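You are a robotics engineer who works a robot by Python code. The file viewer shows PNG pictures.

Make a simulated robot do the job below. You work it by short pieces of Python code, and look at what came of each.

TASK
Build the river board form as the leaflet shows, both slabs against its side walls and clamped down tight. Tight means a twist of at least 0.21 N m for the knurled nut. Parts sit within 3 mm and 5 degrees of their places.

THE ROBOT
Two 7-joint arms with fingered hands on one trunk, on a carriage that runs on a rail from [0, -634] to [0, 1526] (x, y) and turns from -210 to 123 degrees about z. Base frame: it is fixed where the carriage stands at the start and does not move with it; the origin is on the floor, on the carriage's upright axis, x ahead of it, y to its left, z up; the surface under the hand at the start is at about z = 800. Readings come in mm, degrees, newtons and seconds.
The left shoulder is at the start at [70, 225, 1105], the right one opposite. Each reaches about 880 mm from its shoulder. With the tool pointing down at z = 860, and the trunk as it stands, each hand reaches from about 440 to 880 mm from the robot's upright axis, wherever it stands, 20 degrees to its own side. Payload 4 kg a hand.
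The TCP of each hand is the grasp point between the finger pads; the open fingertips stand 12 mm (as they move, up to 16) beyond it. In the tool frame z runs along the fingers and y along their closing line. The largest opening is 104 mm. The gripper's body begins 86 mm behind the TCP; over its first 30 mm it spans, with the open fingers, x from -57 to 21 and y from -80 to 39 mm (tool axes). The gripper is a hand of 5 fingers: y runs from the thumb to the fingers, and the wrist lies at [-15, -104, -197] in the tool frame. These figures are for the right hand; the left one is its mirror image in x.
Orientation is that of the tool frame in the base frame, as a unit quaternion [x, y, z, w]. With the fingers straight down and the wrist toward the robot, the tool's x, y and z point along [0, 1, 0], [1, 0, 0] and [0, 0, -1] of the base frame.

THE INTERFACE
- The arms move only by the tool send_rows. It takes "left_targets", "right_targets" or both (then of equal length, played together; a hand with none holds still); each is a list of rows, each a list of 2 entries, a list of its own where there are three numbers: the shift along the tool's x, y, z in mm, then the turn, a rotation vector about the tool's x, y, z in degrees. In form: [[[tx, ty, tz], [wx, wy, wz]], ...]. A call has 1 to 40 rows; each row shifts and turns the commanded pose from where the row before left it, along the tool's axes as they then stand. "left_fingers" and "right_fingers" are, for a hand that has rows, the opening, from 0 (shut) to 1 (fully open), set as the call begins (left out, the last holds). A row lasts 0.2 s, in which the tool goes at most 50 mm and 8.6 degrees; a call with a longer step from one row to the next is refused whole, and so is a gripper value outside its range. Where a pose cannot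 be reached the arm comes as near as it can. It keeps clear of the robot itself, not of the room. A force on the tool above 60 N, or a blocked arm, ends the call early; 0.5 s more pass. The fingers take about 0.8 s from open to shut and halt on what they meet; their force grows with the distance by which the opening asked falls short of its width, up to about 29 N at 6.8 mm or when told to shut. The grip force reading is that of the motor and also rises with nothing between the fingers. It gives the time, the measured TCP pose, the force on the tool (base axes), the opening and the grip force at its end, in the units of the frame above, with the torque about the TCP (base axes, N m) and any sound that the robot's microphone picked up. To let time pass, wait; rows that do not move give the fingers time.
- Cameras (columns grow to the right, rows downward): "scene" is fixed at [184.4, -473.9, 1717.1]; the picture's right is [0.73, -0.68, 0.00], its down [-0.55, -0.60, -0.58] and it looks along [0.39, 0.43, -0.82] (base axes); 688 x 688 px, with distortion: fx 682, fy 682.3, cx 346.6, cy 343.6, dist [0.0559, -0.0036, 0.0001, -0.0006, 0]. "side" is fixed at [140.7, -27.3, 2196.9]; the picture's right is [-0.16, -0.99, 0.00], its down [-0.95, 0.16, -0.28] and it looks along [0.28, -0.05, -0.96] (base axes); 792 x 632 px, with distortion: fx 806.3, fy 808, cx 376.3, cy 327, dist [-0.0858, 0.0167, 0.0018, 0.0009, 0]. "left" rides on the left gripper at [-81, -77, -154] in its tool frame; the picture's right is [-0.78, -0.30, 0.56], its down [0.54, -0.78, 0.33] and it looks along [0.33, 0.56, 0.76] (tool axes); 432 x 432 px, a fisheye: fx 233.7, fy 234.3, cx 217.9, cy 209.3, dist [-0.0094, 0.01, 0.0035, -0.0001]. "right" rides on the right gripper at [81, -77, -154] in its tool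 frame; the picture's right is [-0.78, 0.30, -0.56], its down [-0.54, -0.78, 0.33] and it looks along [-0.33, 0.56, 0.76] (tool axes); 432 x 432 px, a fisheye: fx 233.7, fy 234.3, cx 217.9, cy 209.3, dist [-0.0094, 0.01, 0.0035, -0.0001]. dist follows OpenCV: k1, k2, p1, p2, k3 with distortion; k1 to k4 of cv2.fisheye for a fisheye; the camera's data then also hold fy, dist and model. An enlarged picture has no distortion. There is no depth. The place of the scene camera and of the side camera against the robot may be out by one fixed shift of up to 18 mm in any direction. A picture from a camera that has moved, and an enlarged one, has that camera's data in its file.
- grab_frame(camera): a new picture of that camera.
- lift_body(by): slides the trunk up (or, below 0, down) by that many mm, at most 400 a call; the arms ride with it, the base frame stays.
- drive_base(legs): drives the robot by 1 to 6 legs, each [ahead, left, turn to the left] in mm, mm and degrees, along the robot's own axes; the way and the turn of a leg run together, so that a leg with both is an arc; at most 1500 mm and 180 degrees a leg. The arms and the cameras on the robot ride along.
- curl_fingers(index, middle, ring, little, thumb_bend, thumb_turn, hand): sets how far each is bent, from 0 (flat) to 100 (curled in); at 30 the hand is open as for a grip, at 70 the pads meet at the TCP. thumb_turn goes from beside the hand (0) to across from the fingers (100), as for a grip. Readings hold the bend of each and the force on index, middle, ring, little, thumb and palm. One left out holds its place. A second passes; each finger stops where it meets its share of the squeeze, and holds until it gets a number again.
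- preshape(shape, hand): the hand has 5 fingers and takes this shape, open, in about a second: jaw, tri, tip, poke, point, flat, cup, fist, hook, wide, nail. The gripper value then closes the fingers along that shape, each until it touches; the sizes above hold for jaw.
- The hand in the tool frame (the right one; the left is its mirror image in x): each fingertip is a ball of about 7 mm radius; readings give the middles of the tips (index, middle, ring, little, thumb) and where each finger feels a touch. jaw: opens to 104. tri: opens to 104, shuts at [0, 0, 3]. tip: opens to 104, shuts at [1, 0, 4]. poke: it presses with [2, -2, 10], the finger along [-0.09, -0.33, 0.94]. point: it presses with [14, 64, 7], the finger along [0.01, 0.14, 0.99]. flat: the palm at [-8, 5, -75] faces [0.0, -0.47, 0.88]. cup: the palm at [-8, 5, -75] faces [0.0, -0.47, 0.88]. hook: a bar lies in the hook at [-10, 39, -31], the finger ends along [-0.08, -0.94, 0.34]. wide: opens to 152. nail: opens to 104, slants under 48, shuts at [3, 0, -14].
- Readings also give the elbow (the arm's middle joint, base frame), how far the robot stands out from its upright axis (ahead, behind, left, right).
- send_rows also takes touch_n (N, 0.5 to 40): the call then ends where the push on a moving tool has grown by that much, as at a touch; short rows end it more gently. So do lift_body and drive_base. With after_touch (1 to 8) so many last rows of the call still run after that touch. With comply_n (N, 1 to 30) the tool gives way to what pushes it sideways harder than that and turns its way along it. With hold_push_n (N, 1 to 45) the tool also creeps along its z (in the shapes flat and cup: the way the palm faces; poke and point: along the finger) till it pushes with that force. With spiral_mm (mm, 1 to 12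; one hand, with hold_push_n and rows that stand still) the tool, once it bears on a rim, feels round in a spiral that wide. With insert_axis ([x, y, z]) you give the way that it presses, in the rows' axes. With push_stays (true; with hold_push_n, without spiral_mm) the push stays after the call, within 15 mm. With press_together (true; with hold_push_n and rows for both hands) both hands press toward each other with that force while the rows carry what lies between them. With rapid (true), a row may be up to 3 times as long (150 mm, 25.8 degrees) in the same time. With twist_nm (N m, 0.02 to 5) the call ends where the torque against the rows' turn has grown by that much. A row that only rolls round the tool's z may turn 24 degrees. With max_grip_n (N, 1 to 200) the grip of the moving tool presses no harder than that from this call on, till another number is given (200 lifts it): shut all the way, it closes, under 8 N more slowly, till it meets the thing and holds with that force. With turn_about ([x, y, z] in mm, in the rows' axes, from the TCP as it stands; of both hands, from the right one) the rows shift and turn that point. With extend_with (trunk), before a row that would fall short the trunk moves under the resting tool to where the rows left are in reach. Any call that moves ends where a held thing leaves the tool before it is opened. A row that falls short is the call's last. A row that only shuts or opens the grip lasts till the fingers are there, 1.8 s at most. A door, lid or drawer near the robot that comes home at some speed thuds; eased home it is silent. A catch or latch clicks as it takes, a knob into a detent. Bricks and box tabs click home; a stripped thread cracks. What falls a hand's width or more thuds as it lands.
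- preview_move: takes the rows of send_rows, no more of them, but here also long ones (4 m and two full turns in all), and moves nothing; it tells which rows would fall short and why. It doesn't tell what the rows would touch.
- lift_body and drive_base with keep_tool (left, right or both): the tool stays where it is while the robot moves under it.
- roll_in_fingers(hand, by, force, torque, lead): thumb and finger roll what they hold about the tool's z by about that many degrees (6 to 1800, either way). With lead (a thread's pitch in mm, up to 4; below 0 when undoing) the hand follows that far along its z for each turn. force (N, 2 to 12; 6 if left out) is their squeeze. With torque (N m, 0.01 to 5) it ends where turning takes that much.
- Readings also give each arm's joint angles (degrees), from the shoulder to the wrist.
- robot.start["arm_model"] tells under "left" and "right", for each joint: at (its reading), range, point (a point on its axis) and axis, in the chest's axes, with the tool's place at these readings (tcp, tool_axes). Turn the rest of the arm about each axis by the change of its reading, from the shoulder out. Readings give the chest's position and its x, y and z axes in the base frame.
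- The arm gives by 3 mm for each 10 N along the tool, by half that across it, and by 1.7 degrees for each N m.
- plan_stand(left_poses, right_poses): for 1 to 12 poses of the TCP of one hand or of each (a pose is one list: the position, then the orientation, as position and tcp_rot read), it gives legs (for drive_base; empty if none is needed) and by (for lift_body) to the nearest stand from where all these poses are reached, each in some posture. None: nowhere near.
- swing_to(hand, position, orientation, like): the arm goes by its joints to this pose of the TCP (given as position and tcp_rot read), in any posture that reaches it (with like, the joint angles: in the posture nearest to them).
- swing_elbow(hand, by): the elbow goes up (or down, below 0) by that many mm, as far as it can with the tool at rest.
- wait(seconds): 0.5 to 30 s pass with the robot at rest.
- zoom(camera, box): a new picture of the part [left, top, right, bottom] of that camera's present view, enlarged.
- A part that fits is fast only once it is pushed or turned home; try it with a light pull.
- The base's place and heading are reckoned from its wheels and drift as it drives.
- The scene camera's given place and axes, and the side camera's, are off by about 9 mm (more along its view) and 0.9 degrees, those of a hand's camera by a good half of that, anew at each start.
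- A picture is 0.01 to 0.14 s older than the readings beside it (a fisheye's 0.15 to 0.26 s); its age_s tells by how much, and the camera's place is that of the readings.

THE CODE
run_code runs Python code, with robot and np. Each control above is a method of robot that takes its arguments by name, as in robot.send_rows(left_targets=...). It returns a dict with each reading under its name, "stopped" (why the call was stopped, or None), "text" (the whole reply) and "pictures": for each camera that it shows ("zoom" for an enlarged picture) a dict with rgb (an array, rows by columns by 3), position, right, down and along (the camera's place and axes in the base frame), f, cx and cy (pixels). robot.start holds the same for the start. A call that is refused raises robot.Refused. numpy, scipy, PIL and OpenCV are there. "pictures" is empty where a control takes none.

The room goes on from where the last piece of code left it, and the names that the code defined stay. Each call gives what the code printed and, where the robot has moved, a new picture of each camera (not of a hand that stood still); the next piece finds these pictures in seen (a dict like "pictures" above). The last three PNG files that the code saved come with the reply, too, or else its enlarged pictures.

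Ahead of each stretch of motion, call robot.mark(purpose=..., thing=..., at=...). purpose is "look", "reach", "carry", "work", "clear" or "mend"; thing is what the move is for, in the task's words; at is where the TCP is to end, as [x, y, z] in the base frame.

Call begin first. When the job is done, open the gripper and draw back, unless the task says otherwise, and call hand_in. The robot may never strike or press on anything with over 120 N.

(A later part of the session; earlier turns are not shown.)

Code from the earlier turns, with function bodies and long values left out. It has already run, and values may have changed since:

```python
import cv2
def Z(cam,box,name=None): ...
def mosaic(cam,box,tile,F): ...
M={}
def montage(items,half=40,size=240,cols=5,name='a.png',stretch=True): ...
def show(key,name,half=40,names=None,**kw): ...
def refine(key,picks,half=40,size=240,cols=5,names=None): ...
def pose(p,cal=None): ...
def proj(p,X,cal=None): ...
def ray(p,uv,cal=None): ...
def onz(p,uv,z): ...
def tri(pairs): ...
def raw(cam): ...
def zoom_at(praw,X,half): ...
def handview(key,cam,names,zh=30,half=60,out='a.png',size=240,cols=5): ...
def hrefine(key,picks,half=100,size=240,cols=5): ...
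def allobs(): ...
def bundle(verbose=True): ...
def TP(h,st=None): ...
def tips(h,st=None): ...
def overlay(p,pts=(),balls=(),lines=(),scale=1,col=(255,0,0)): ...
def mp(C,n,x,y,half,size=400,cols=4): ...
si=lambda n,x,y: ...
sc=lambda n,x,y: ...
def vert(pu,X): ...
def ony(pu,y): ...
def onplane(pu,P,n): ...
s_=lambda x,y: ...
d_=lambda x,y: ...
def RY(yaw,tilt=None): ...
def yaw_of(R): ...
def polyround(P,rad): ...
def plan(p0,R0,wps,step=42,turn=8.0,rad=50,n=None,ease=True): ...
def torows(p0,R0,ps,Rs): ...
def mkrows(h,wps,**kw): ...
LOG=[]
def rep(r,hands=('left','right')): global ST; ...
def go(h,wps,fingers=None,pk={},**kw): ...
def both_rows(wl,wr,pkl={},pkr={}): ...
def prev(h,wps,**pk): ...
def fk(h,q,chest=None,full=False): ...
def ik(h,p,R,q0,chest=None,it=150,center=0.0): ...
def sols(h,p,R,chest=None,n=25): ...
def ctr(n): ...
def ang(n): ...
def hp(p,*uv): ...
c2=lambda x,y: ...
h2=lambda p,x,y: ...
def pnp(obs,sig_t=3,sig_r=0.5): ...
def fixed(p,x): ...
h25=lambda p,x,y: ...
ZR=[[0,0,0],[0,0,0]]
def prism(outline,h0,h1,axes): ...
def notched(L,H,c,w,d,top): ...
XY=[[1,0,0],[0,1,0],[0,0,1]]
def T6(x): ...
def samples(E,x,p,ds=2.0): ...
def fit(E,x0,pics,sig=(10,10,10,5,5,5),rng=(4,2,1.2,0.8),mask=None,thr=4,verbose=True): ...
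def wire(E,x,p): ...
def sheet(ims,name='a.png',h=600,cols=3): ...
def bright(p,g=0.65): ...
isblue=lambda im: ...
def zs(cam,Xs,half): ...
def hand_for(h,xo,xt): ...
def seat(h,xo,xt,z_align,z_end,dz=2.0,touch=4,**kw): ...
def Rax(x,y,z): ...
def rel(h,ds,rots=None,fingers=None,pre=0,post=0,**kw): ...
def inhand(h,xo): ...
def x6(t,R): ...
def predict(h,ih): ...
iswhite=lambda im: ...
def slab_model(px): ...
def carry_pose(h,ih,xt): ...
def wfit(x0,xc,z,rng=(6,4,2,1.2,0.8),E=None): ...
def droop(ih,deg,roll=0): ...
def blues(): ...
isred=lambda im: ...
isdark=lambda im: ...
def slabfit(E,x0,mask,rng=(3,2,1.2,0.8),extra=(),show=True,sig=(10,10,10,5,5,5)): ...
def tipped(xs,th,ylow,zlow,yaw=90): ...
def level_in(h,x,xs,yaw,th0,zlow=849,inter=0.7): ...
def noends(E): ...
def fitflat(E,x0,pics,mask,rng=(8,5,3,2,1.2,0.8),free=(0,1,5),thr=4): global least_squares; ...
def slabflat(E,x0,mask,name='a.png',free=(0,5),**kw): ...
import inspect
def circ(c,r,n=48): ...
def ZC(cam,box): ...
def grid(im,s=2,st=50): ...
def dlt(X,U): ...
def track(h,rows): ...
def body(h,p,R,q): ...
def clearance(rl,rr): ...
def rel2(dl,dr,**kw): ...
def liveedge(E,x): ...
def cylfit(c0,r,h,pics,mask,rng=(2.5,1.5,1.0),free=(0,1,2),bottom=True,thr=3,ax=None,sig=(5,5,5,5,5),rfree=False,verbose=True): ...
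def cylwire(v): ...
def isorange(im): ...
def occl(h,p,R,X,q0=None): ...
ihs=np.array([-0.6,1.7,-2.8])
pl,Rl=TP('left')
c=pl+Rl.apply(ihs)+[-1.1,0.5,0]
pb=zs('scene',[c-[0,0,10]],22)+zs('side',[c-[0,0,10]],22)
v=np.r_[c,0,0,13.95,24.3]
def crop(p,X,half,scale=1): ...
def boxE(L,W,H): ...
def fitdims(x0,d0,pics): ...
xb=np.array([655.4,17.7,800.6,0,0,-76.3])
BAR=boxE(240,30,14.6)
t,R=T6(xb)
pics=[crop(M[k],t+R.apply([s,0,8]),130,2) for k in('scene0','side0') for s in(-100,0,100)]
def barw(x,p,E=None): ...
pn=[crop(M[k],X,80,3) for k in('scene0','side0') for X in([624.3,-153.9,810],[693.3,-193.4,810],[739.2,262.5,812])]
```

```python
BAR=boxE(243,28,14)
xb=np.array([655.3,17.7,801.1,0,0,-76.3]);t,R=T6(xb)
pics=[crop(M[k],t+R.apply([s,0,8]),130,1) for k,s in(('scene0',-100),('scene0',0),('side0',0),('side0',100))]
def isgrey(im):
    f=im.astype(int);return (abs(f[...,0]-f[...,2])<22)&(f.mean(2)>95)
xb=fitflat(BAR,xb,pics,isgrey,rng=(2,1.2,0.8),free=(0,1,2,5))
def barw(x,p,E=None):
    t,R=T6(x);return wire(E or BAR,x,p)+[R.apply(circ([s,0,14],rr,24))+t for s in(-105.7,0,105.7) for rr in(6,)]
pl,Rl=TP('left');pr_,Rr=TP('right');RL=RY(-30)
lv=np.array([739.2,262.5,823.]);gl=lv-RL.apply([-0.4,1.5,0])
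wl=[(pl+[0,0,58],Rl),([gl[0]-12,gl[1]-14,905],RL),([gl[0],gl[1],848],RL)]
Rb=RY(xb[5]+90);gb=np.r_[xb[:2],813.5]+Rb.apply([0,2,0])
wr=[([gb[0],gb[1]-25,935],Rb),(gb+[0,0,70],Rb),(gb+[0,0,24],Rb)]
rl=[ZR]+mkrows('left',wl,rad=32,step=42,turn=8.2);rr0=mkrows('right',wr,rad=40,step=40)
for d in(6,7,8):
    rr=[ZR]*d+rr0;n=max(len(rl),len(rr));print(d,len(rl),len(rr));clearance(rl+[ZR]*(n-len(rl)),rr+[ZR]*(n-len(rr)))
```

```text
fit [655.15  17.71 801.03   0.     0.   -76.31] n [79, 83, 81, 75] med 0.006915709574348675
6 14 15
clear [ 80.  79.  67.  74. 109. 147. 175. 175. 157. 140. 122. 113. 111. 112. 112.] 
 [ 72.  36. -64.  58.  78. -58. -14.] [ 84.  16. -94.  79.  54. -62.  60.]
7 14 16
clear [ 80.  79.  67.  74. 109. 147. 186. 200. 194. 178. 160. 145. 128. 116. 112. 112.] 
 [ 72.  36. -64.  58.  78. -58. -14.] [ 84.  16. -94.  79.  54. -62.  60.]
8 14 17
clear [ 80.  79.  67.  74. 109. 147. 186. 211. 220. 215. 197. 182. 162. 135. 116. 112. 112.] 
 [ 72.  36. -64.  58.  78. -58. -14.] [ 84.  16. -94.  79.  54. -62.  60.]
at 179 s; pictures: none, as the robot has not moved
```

```python
robot.mark(purpose='reach',thing='bar (right hand) and level (left hand)',at=gb.tolist())
r=rep(robot.preshape(shape='tri',hand='right'),['right'])
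rr=[ZR]*5+mkrows('right',wr,rad=40,step=40);n=max(len(rl),len(rr))
rl_=rl+[ZR]*(n-len(rl));rr=rr+[ZR]*(n-len(rr));clearance(rl_,rr)
r=rep(robot.send_rows(left_targets=rl_,right_targets=rr,left_fingers=0.385,right_fingers=0.41))
print(gb,gl);print(tips('right'));print(tips('left'))
pb=zs('scene',[[530,-14,850]],22)+zs('side',[[530,-14,850]],22)
vf=cylfit([530,-14,859.3],13.95,24.3,pb,None,bottom=False,free=(0,1),rng=(1.5,1))
pa=zs('right',[[590,-14,890]],90)
sheet([overlay(bright(p),lines=cylwire(vf)) for p in pb]+[bright(p)['rgb'] for p in pa],cols=3,h=480)
```

```text
t 180.2 stopped: None |  {}
  right [ 619.8 -170.4  944. ] ypr [14.06  0.07 -0.09] F [0.7, 0.1, 0.0] T [-0.01, -0.01, 0.03] w 95.1 g 0.2 [0.1, 0.0, 0.0, 0.0, 0.1, 0.1] q [92.4, 46.2, -87.4, 100.3, 67.3, -66.3, 44.6]
clear [ 80.  79.  67.  74. 109. 136. 150. 138. 120. 103.  91. 101. 108. 112.] 
 [ 72.  36. -64.  58.  78. -58. -14.] [ 84.  16. -94.  79.  54. -62.  60.]
t 184.8 stopped: None |  {}
  left [736.7 263.2 850.8] ypr [-30.35   0.17   0.3 ] F [-0.1, 0.3, 0.2] T [-0.01, 0.01, -0.01] w 39.7 g 0.0 [0.0, 0.0, 0.1, 0.1, 0.0, 0.0] q [71.9, 35.7, -63.1, 58.2, 77.4, -59.6, -14.3]
  right [657.4  15.7 834.3] ypr [13.65 -0.14  0.18] F [-1.4, 0.0, -0.3] T [0.02, 0.02, -0.02] w 41.9 g 0.1 [0.0, 0.0, 0.1, 0.1, 0.0, 0.0] q [83.6, 16.0, -93.4, 79.4, 53.2, -61.9, 60.1]
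[657.09  18.18 813.5 ] [738.1 263.6 823. ]
[[681.67  31.07 831.21]
 [686.48  13.82 829.67]
 [656.58 -10.47 889.02]
 [657.45 -21.8  896.78]
 [629.32   8.48 830.91]]
[[755.17 241.74 846.83]
 [764.95 256.87 846.38]
 [743.47 288.24 906.81]
 [748.26 297.93 912.95]
 [712.12 277.26 848.25]]
cyl [530.05 -13.41 859.3    0.     0.    13.95  24.3 ] n [42, 42] med 0.13215594612968587
at 185 s; pictures: scene, right, left, side, a.png
```

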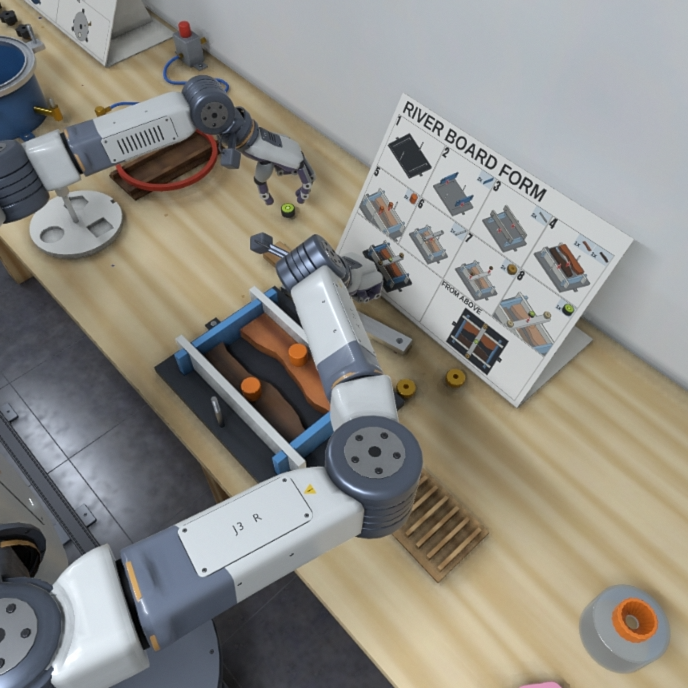

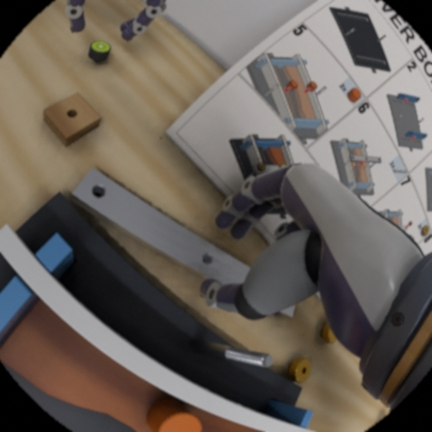

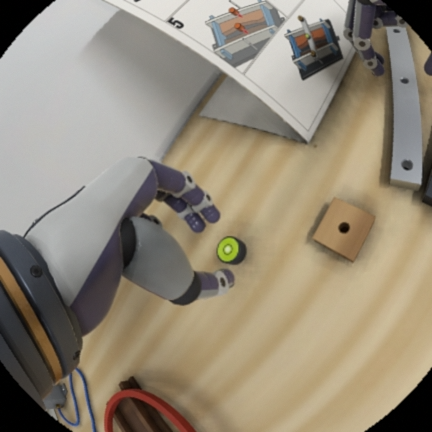

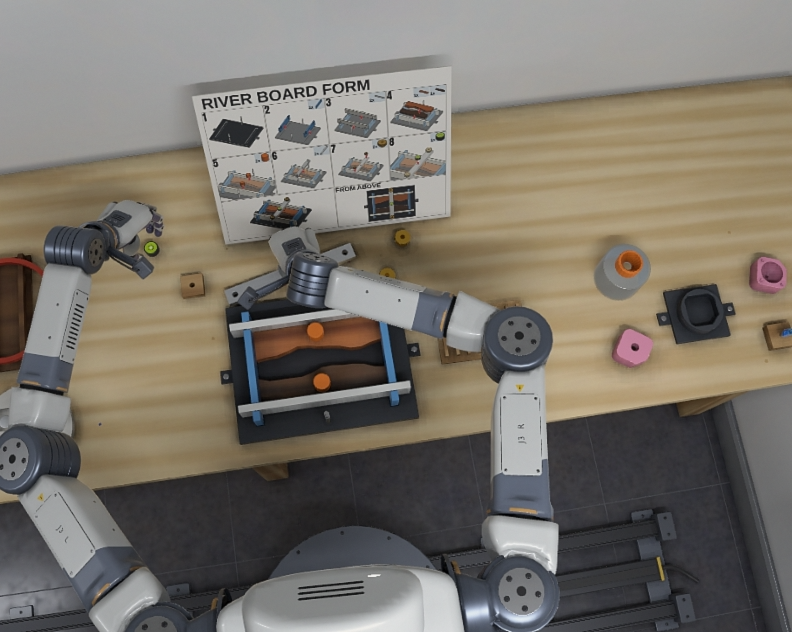

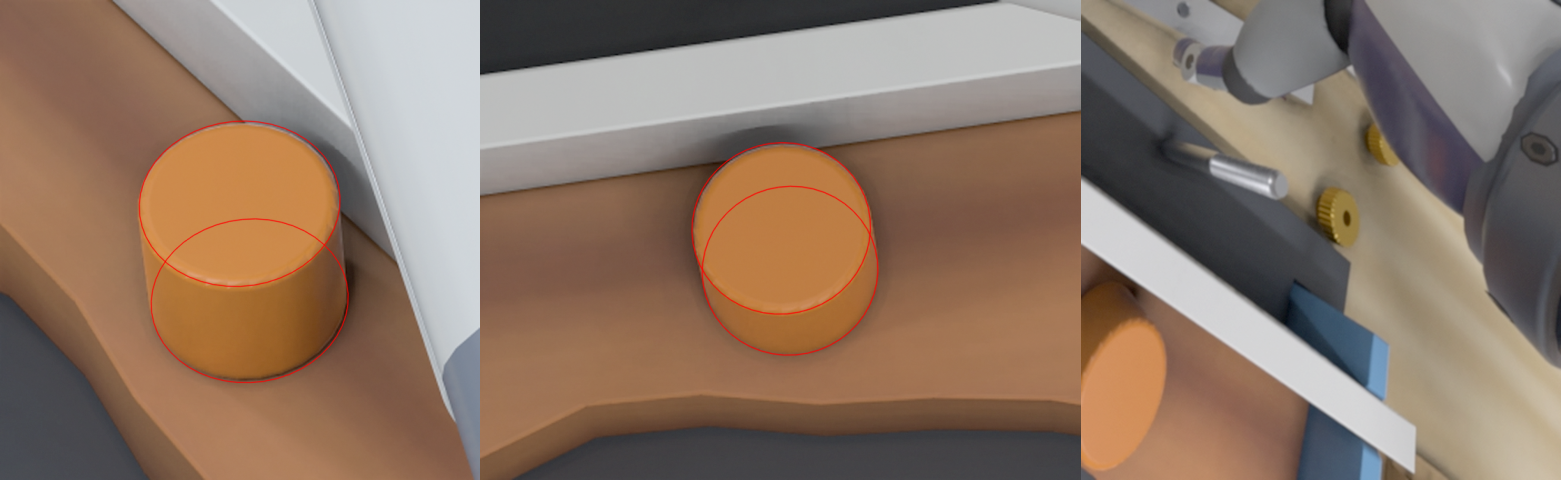

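```python
pa=zs('scene',[[739,262,815]],18)+zs('side',[[739,262,815]],18)+zs('left',[[739,262,815]],30)
vl=cylfit([739.2,262.5,823],13,14,pa[:2],None,rfree=True,rng=(1.5,1,0.8))
pn=zs('scene',[[624.3,-153.9,812],[693.3,-193.4,812]],18)+zs('side',[[693.3,-193.4,812]],18)+zs('right',[[624.3,-153.9,812]],18)
sheet([overlay(bright(p),lines=cylwire(vl)) for p in pa]+[bright(p)['rgb'] for p in pn],cols=4,h=400)
```

```text
cyl [738.75 262.45 821.8    0.     0.    12.86  12.36] n [62, 62] med 0.10835314056042918
at 185 s; pictures: a.png
```

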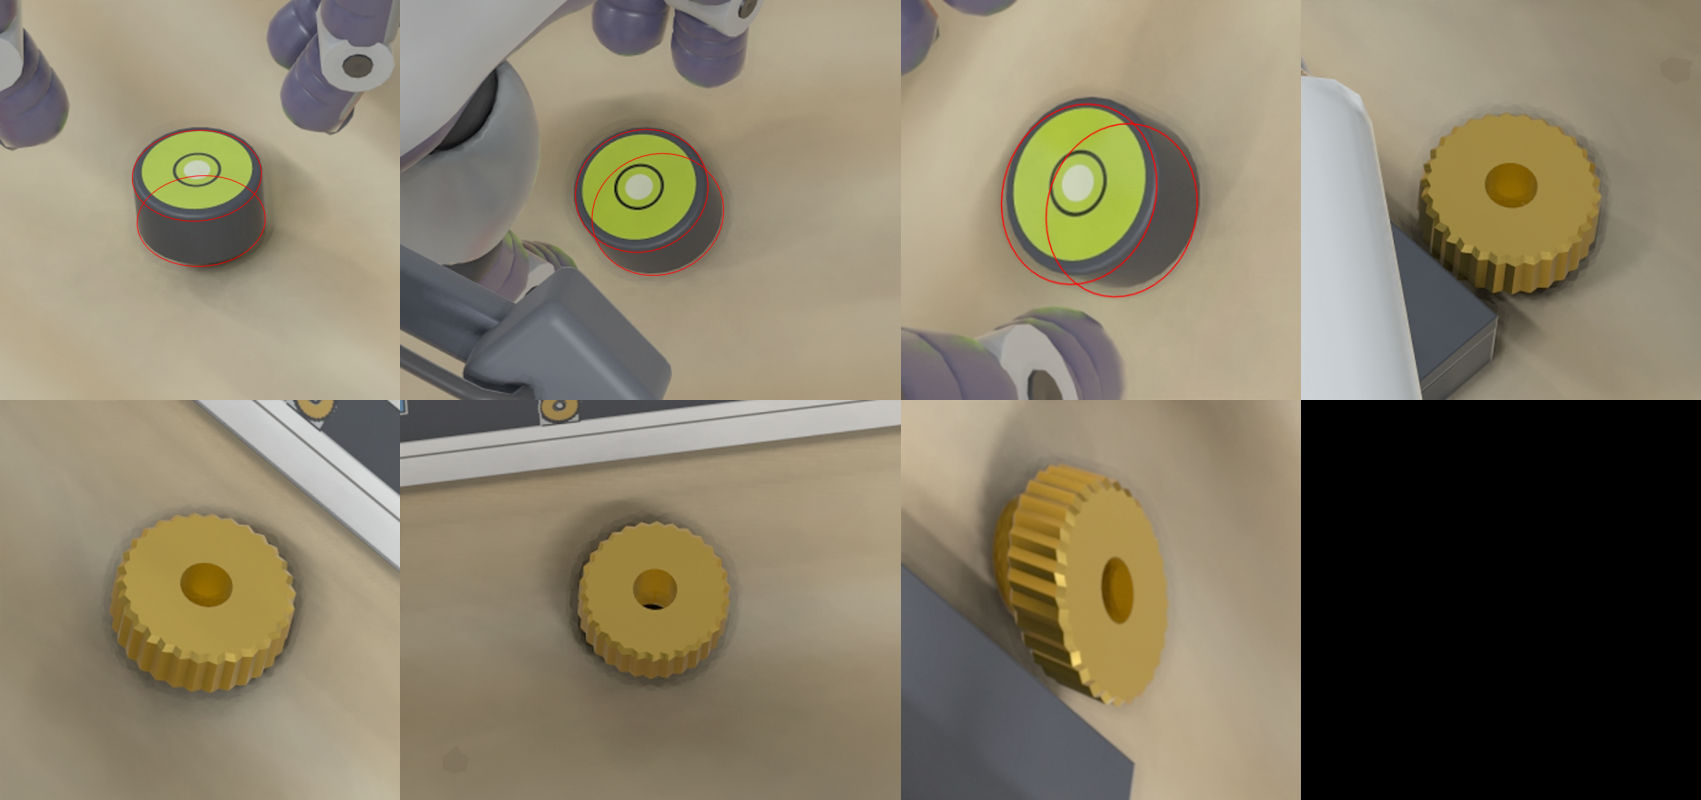

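```python
pl,Rl=TP('left');pr_,Rr=TP('right')
gl=np.array([738.8,262.45,821.6])-Rl.apply([-0.8,1.3,0]);dl=gl-pl;dr=np.r_[gb[:2],813.8]-pr_;print(dl,dr)
f=[.25,.55,.82,1.0];fx=[.7,1,1,1]
r=rel2([[dl[0]*b,dl[1]*b,dl[2]*a] for a,b in zip(f,fx)],[[dr[0]*b,dr[1]*b,dr[2]*a] for a,b in zip(f,fx)],touch_n=5)
print(gl,gb);print(tips('left')[[0,1,4]]);print(tips('right')[[0,1,4]])
```

```text
[  1.38   0.6  -29.19] [ -0.31   2.48 -20.5 ]
t 186.5 stopped: None |  {}
  left [738.3 266.3 817.8] ypr [-30.35   0.17   0.3 ] F [-0.3, -0.5, 0.4] T [0.0, 0.03, 0.02] w 39.7 g 0.1 [0.0, 0.0, 0.1, 0.0, 0.1, 0.0] q [70.0, 34.7, -64.8, 55.4, 78.6, -55.8, -16.5]
  right [658.6  20.6 815.8] ypr [13.65 -0.14  0.18] F [0.1, -0.1, -0.3] T [0.0, -0.01, 0.04] w 41.9 g 0.0 [0.1, 0.1, 0.0, 0.0, 0.1, 0.1] q [81.8, 15.0, -93.9, 77.7, 51.5, -60.5, 60.5]
[738.08 263.8  821.61] [657.09  18.18 813.5 ]
[[756.77 244.84 813.83]
 [766.55 259.97 813.38]
 [713.72 280.36 815.25]]
[[682.87  35.97 812.71]
 [687.68  18.72 811.17]
 [630.52  13.38 812.41]]
at 187 s; pictures: scene, right, left, side
```

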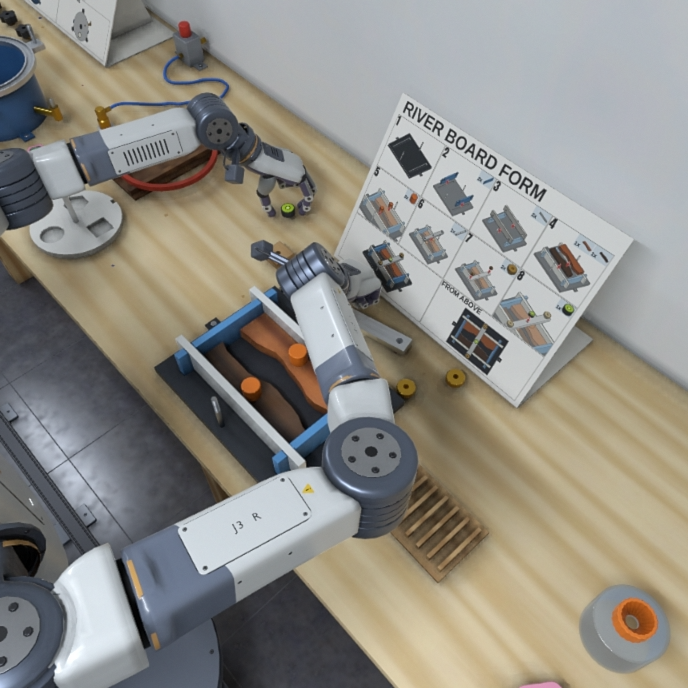

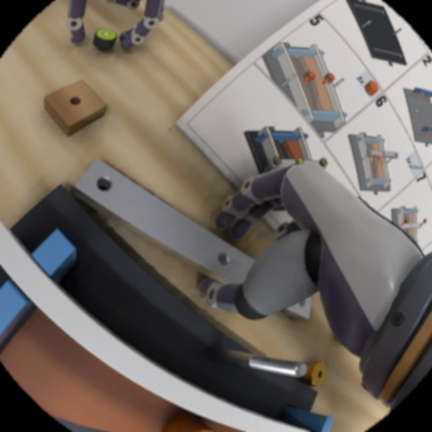

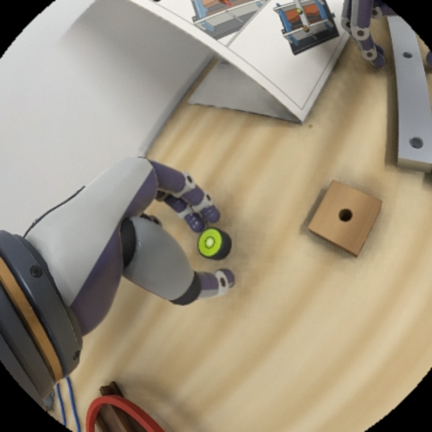

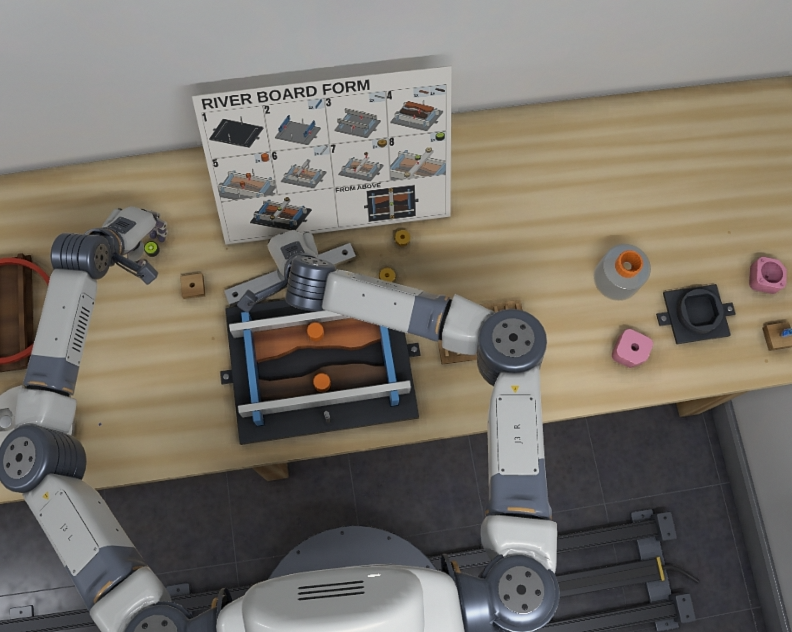

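```python
pl,Rl=TP('left');pr_,Rr=TP('right')
dl=gl-[0,0,0.8]-pl;dr=np.r_[gb[:2],813.8]-pr_
r=rel2([dl*.7,dl],[dr*.7,dr])
pl,Rl=TP('left');pr_,Rr=TP('right');el=Rl.inv().apply(gl-pl);er=Rr.inv().apply(gb-pr_);print(el,er)
if np.abs(el[:2]).max()<1.6 and abs(er[1])<2 and er[2]<2.5:
    r=rep(robot.send_rows(left_targets=[ZR]*5,right_targets=[ZR]*5,left_fingers=0,right_fingers=0,max_grip_n=18))
    print(r['left_fingertips'],r['right_fingertips'],r.get('right_touch'))
```

```text
t 187.4 stopped: None |  {}
  left [738.9 260.9 820.3] ypr [-30.35   0.17   0.3 ] F [0.2, 0.3, -0.4] T [0.04, 0.0, 0.01] w 39.7 g 0.0 [0.0, 0.0, 0.0, 0.0, 0.1, 0.1] q [70.3, 34.6, -64.8, 55.7, 78.3, -56.1, -15.8]
  right [655.8  19.2 815.8] ypr [13.65 -0.14  0.18] F [0.3, -0.6, 0.5] T [0.0, 0.0, 0.02] w 41.9 g 0.0 [0.0, 0.0, 0.0, 0.0, 0.0, 0.0] q [81.7, 15.3, -94.0, 78.3, 51.3, -60.6, 60.7]
[ 2.09 -2.18 -1.29] [-1.3   1.01  2.3 ]
at 187 s; pictures: scene, left, side
```

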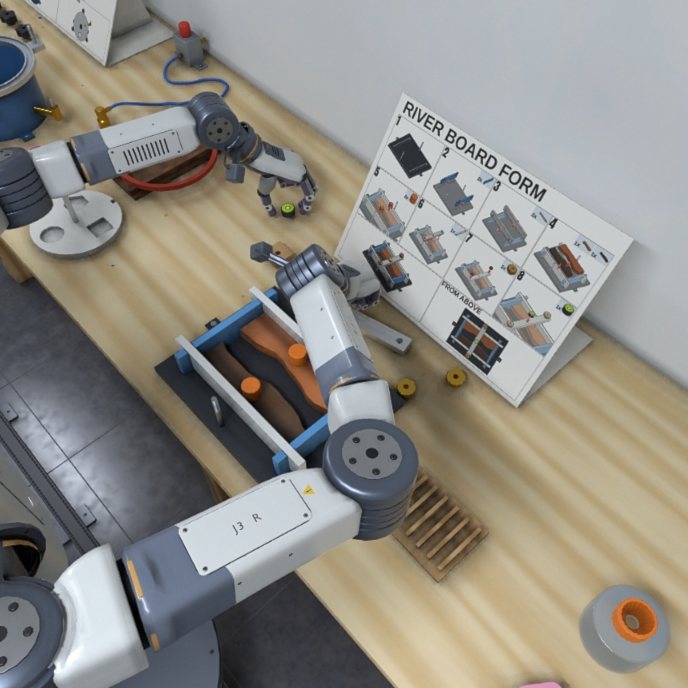

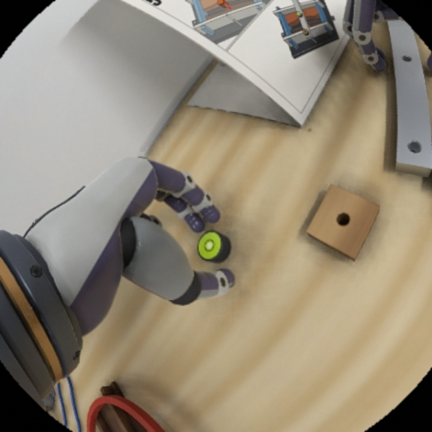

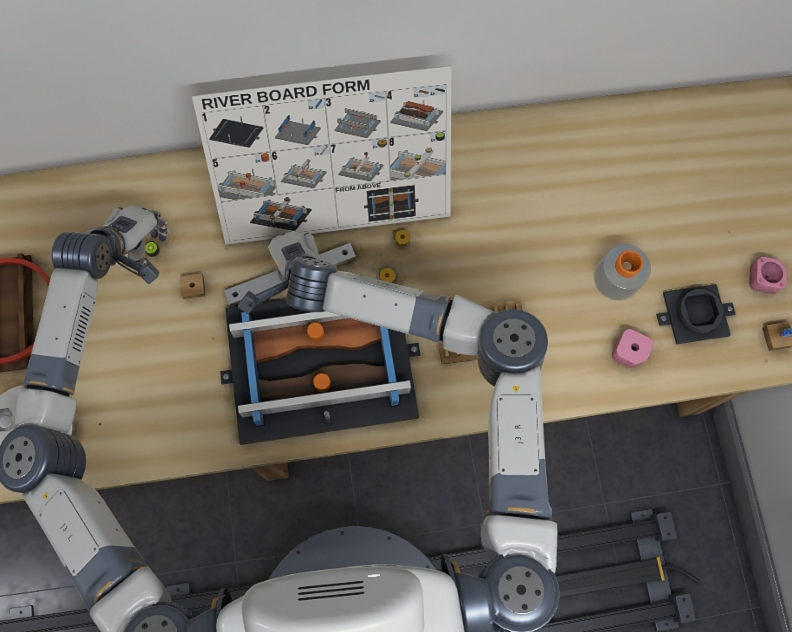

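```python
for L in LOG[-3:]:
    print([ (np.array(L[h+'_position']),fk(h,L[h+'_joint angles'])[0].round(1)) for h in('left','right')], L['chest position'])
pl,Rl=TP('left')
pa=zs('scene',[[739,262,815]],24)+zs('side',[[739,262,815]],24)+zs('left',[[739,262,815]],40)
vh=cylfit(vl[:3],vl[5],vl[6],pa[2:],None,rng=(3,2,1,0.8),free=(0,1))
print('level in tool by hand camera',Rl.inv().apply(vh[:3]-pl),'by fixed cameras',Rl.inv().apply(vl[:3]-pl))
sheet([overlay(bright(p),lines=cylwire(vl),balls=[(t,7) for t in tips('left')[[0,1,4]]]) for p in pa],cols=3,h=520)
```

```text
[(array([736.7, 263.2, 850.8]), array([735.5, 262.4, 850.9])), (array([657.4,  15.7, 834.3]), array([655.3,  16.1, 834.4]))] [-1.2, -1.0, 1105.3]
[(array([738.3, 266.3, 817.8]), array([738. , 263.4, 817.6])), (array([658.6,  20.6, 815.8]), array([657.2,  19.7, 815.9]))] [-1.2, -0.8, 1105.7]
[(array([738.9, 260.9, 820.3]), array([738.4, 260.9, 821.3])), (array([655.8,  19.2, 815.8]), array([654.9,  18.7, 814.5]))] [-1.2, -0.8, 1105.7]
cyl [740.47 261.67 821.8    0.     0.    12.86  12.36] n [63] med 0.08787138125068059
level in tool by hand camera [ 1.47  0.96 -1.51] by fixed cameras [ 1.26 -0.92 -1.5 ]
at 187 s; pictures: a.png
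```

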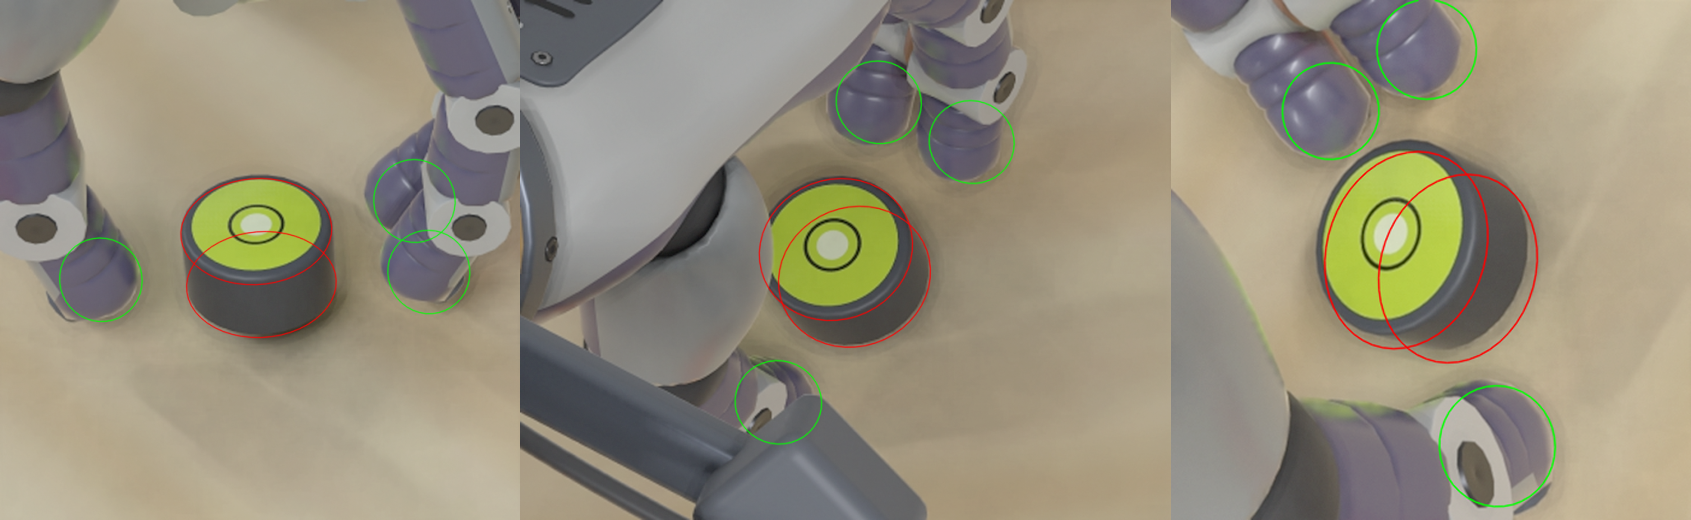

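```python
r=rep(robot.send_rows(left_targets=[[[1.4,-0.2,0],[0,0,0]]],right_targets=[[[-0.5,1.0,1.3],[0,0,0]]]))
r=rep(robot.send_rows(left_targets=[ZR]*5,right_targets=[ZR]*5,left_fingers=0,right_fingers=0,max_grip_n=18))
print(r['left_fingertips'],r['right_fingertips'],r.get('right_touch'))
pa=zs('scene',[[739,262,815]],24)+zs('side',[[739,262,815]],24)+zs('left',[[739,262,815]],40)
t,R=T6(xb)
pb=zs('side',[t+R.apply([s,0,8]) for s in(-100,100)],26)+zs('scene',[t+R.apply([100,0,8])],26)
xb1=fitflat(BAR,xb,pb,isgrey,rng=(2.5,1.5,0.8))
sheet([overlay(bright(p),lines=cylwire(vl)) for p in pa]+[overlay(bright(p),lines=barw(xb1,p)) for p in pb],cols=3,h=440)
ihb=inhand('right',xb1);print(ihb[0],ihb[1].as_euler('xyz',degrees=True))
```

```text
t 187.9 stopped: None |  {}
  left [739.6 263.  821.2] ypr [-30.35   0.17   0.3 ] F [0.2, 0.4, -0.5] T [-0.03, -0.02, 0.02] w 39.7 g 0.0 [0.1, 0.1, 0.1, 0.0, 0.0, 0.1] q [70.3, 34.7, -64.8, 55.6, 78.4, -56.2, -16.1]
  right [656.9  19.3 814.2] ypr [13.65 -0.14  0.18] F [-0.2, 0.0, -0.8] T [-0.01, 0.02, 0.01] w 41.9 g 0.0 [0.0, 0.0, 0.1, 0.1, 0.0, 0.0] q [81.7, 15.3, -93.9, 78.1, 51.3, -60.5, 60.6]
t 190.1 stopped: None |  {'left_mean force': [0.16, -0.11, -0.12], 'right_mean force': [0.07, 0.09, -0.33]}
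  left [739.7 263.  821.2] ypr [-30.35   0.17   0.3 ] F [-0.1, 0.7, 0.4] T [0.03, -0.02, 0.03] w 16.0 g 18.1 [7.5, 8.9, 0.0, 0.1, 16.0, 0.0] q [70.3, 34.7, -64.8, 55.6, 78.4, -56.2, -16.1]
  right [656.8  19.5 813.7] ypr [13.65 -0.14  0.18] F [0.9, 0.4, 0.5] T [0.0, -0.01, 0.05] w 22.2 g 18.1 [7.9, 8.8, 0.0, 0.0, 16.5, 0.0] q [81.7, 15.4, -93.9, 78.2, 51.3, -60.4, 60.6]
[[-8.3, 15.1, 4.3], [9.2, 15.0, 4.4], [24.9, -5.4, -64.4], [36.0, -7.2, -68.9], [-0.4, -17.8, 2.9]] [[8.3, 16.7, 4.0], [-9.4, 17.1, 4.5], [-25.7, -6.6, -64.1], [-35.9, -7.0, -69.2], [-0.5, -19.9, 3.2]] [[8.4, 13.7, 3.8], [-8.5, 12.2, 4.1], None, None, [-0.1, -15.4, 2.7]]
fit [655.45  17.89 801.03   0.     0.   -76.56] n [85, 67, 82] med 0.03652891028007632
[-1.28 -1.73 12.66] [ 179.82    0.14 -179.79]
at 190 s; pictures: scene, right, left, side, a.png
```

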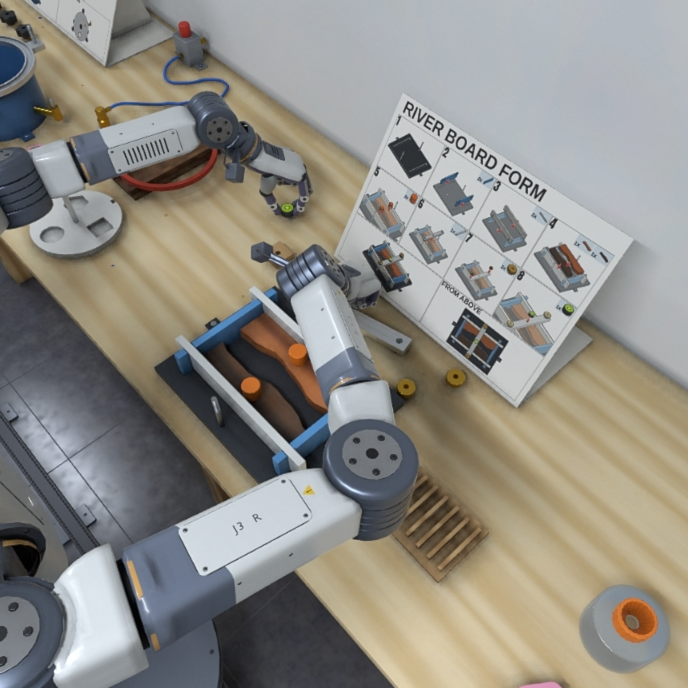

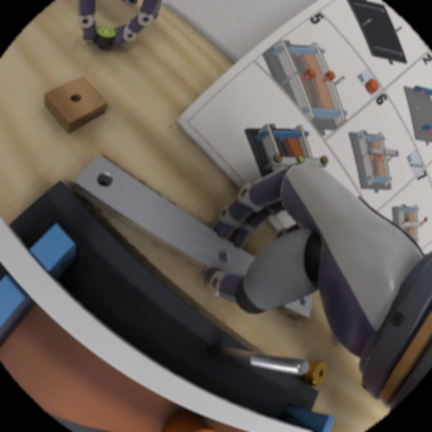

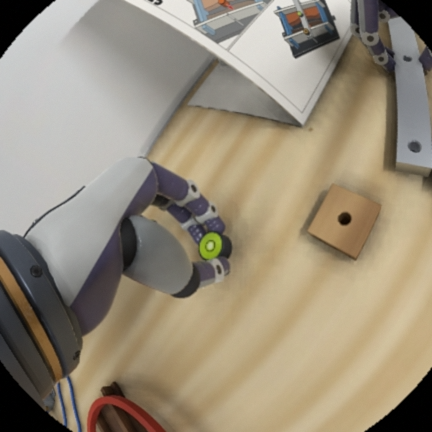

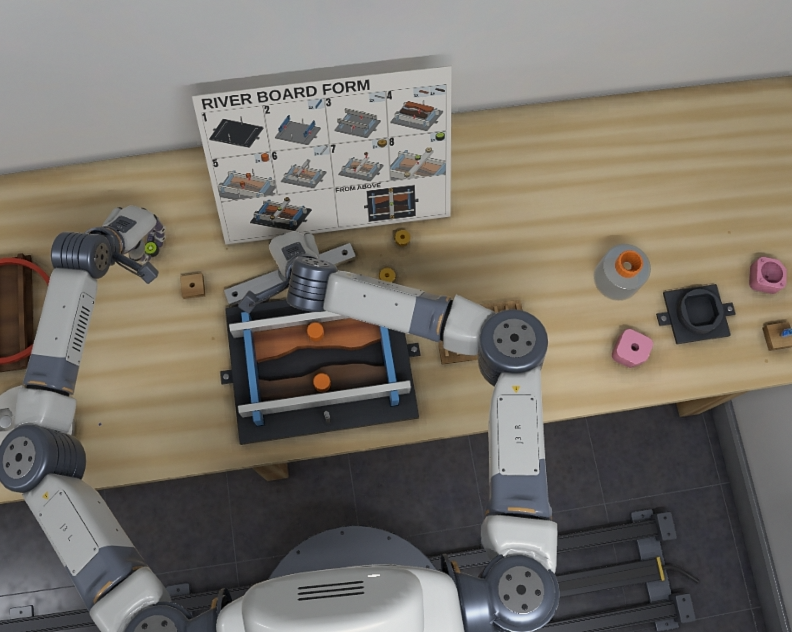

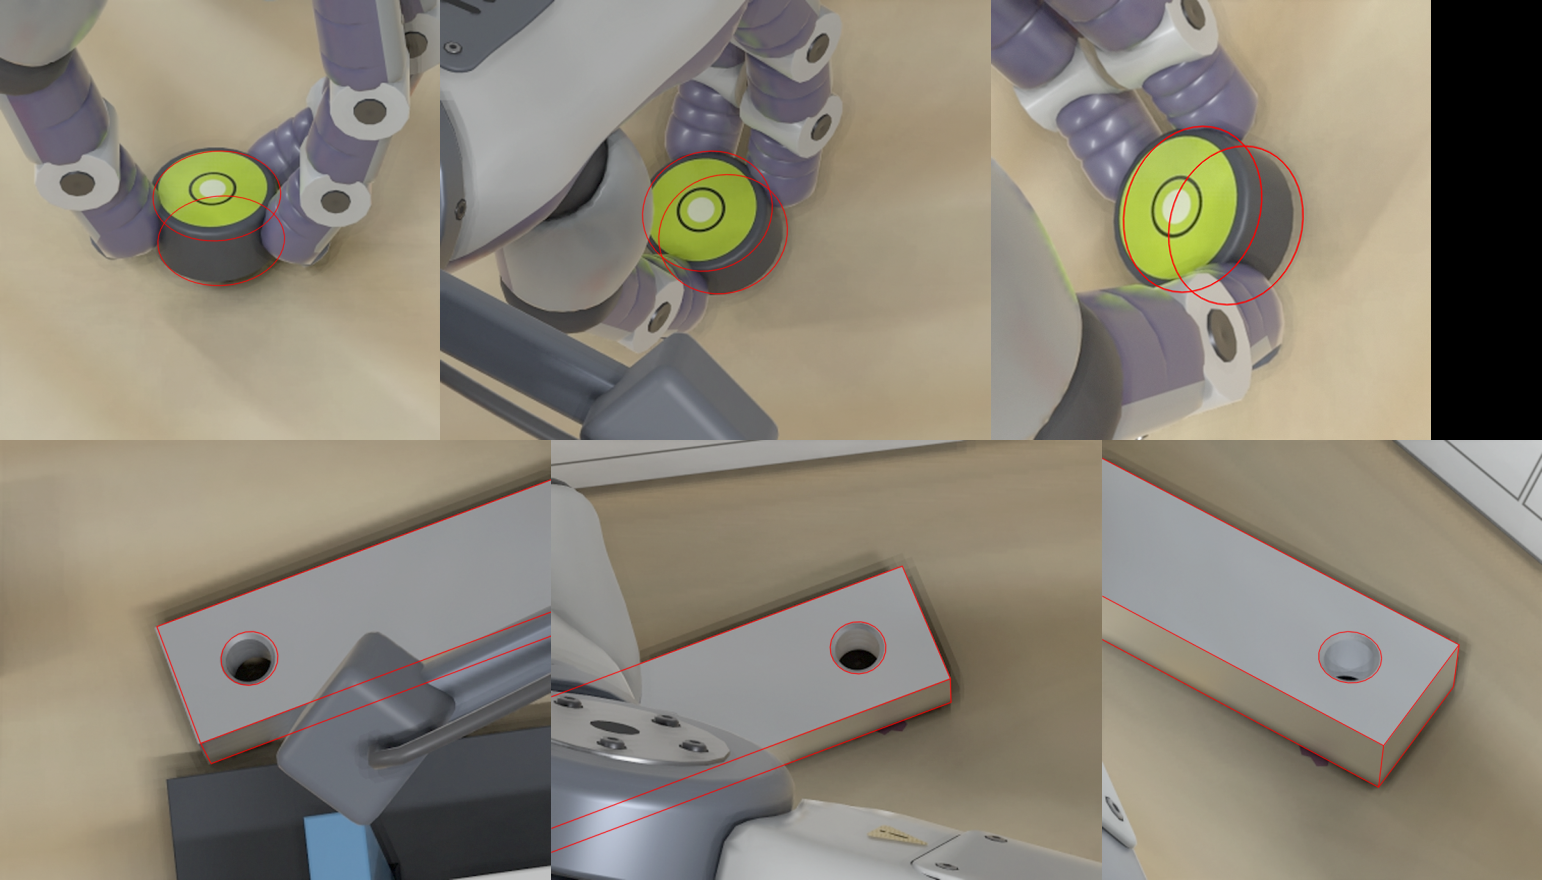

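```python
SN=np.array([378.9,-14.06,894.5]);SF=np.array([590.3,-14.1,894.5])
xt=np.array([484.6,-14.08,901.5,0,0,0.0])
pt,Rt=carry_pose('right',ihb,xt);print(pt,yaw_of(Rt))
p0,R0=TP('right')
wps=[(p0+[2,0,60],R0),(p0+[-2,0,118],R0),([pt[0]+8,pt[1],935],Rt),(pt,Rt)]
rows=mkrows('right',wps,rad=22,step=34,turn=7.5)
for p,R in track('right',rows):
    x=x6(p+R.apply(ihb[0]),R*ihb[1]);t,Ro=T6(x);print(p.round(),(t+Ro.apply([121,0,0])).round(),(t+Ro.apply([-121,0,0])).round())
clearance([ZR]*len(rows),rows)
print(occl('right',pt,Rt,[SN,SF]))
```

```text
[483.34 -12.39 914.17] [90.21  0.14  0.18]
[657.  20. 824.] [ 684. -100.  811.] [628. 136. 811.]
[658.  20. 847.] [ 685. -100.  834.] [628. 136. 834.]
[658.  20. 879.] [ 685. -100.  867.] [629. 136. 867.]
[656.  19. 912.] [ 683. -100.  900.] [627. 136. 900.]
[644.  17. 930.] [ 677. -100.  918.] [608. 132. 918.]
[633.  15. 932.] [680. -97. 919.] [584. 124. 919.]
[618.  12. 932.] [679. -94. 920.] [555. 114. 920.]
[602.   9. 933.] [676. -88. 920.] [527. 102. 920.]
[587.   6. 933.] [672. -81. 920.] [500.  89. 920.]
[571.   3. 933.] [667. -72. 921.] [475.  75. 921.]
[556.   0. 934.] [661. -63. 921.] [451.  59. 921.]
[540.  -3. 934.] [652. -52. 921.] [429.  42. 921.]
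[525.  -6. 934.] [642. -40. 922.] [409.  25. 922.]
[510.  -9. 935.] [631. -28. 922.] [391.   7. 922.]
[503. -10. 934.] [625. -14. 921.] [383.  -9. 921.]
[488. -12. 923.] [610. -14. 910.] [368. -14. 910.]
[483. -12. 914.] [606. -14. 902.] [364. -14. 902.]
clear [111. 113. 120. 135. 142. 144. 147. 152. 157. 164. 171. 179. 188. 195. 197. 203. 204.] 
 [ 70.  34. -65.  55.  79. -56. -17.] [ 83.  35. -80. 103. 101. -63. -26.]
(array([ 37., -27.,  63.,  -3.]), array([ 89.,  35., -88., 103., 106., -58., -27.]), np.float64(0.0))
at 190 s; pictures: none, as the robot has not moved
```

```python
robot.mark(purpose='carry',thing='bar over both studs',at=[483.3,-12.4,872.5])
r=rep(robot.send_rows(right_targets=rows+[ZR]),['right'])
x0=predict('right',ihb);print(x0);t,R=T6(x0)
pb=zs('side',[t+R.apply([s,0,4]) for s in(-98,98)],26)+zs('scene',[t+R.apply([s,0,4]) for s in(-98,98)],26)
xb2=fit(BAR,x0,pb,mask=isgrey,rng=(3,2,1.2,0.8),sig=(3,3,3,2,2,2))
ph=zs('right',[t+R.apply([s,0,0]) for s in(-98,)],45)
def studw(): return [circ(S,3.2,24) for S in(SN,SF)]+[circ(S-[0,0,1],4,24) for S in(SN,SF)]
sheet([overlay(bright(p),lines=barw(xb2,p)+studw()) for p in pb+ph],cols=3,h=480)
t,R=T6(xb2);print(t+R.apply([-105.7,0,0]),t+R.apply([105.7,0,0]))
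```

```text
t 194.0 stopped: None |  {}
  right [482.6 -14.8 912. ] ypr [90.11  0.46  0.11] F [0.4, -0.2, -1.7] T [-0.03, 0.03, 0.01] w 22.1 g 18.0 [8.0, 9.2, 0.1, 0.1, 17.3, 0.0] q [82.4, 34.9, -79.5, 102.9, 100.8, -63.5, -25.7]
[483.78 -16.5  899.33  -0.07   0.32  -0.09]
fit [483.98 -15.3  899.37  -0.63   0.46   0.26] n [100, 47, 106, 13] med 0.046932973497132914
[378.28 -15.77 900.23] [589.67 -14.82 898.51]
at 194 s; pictures: scene, right, side, a.png
```

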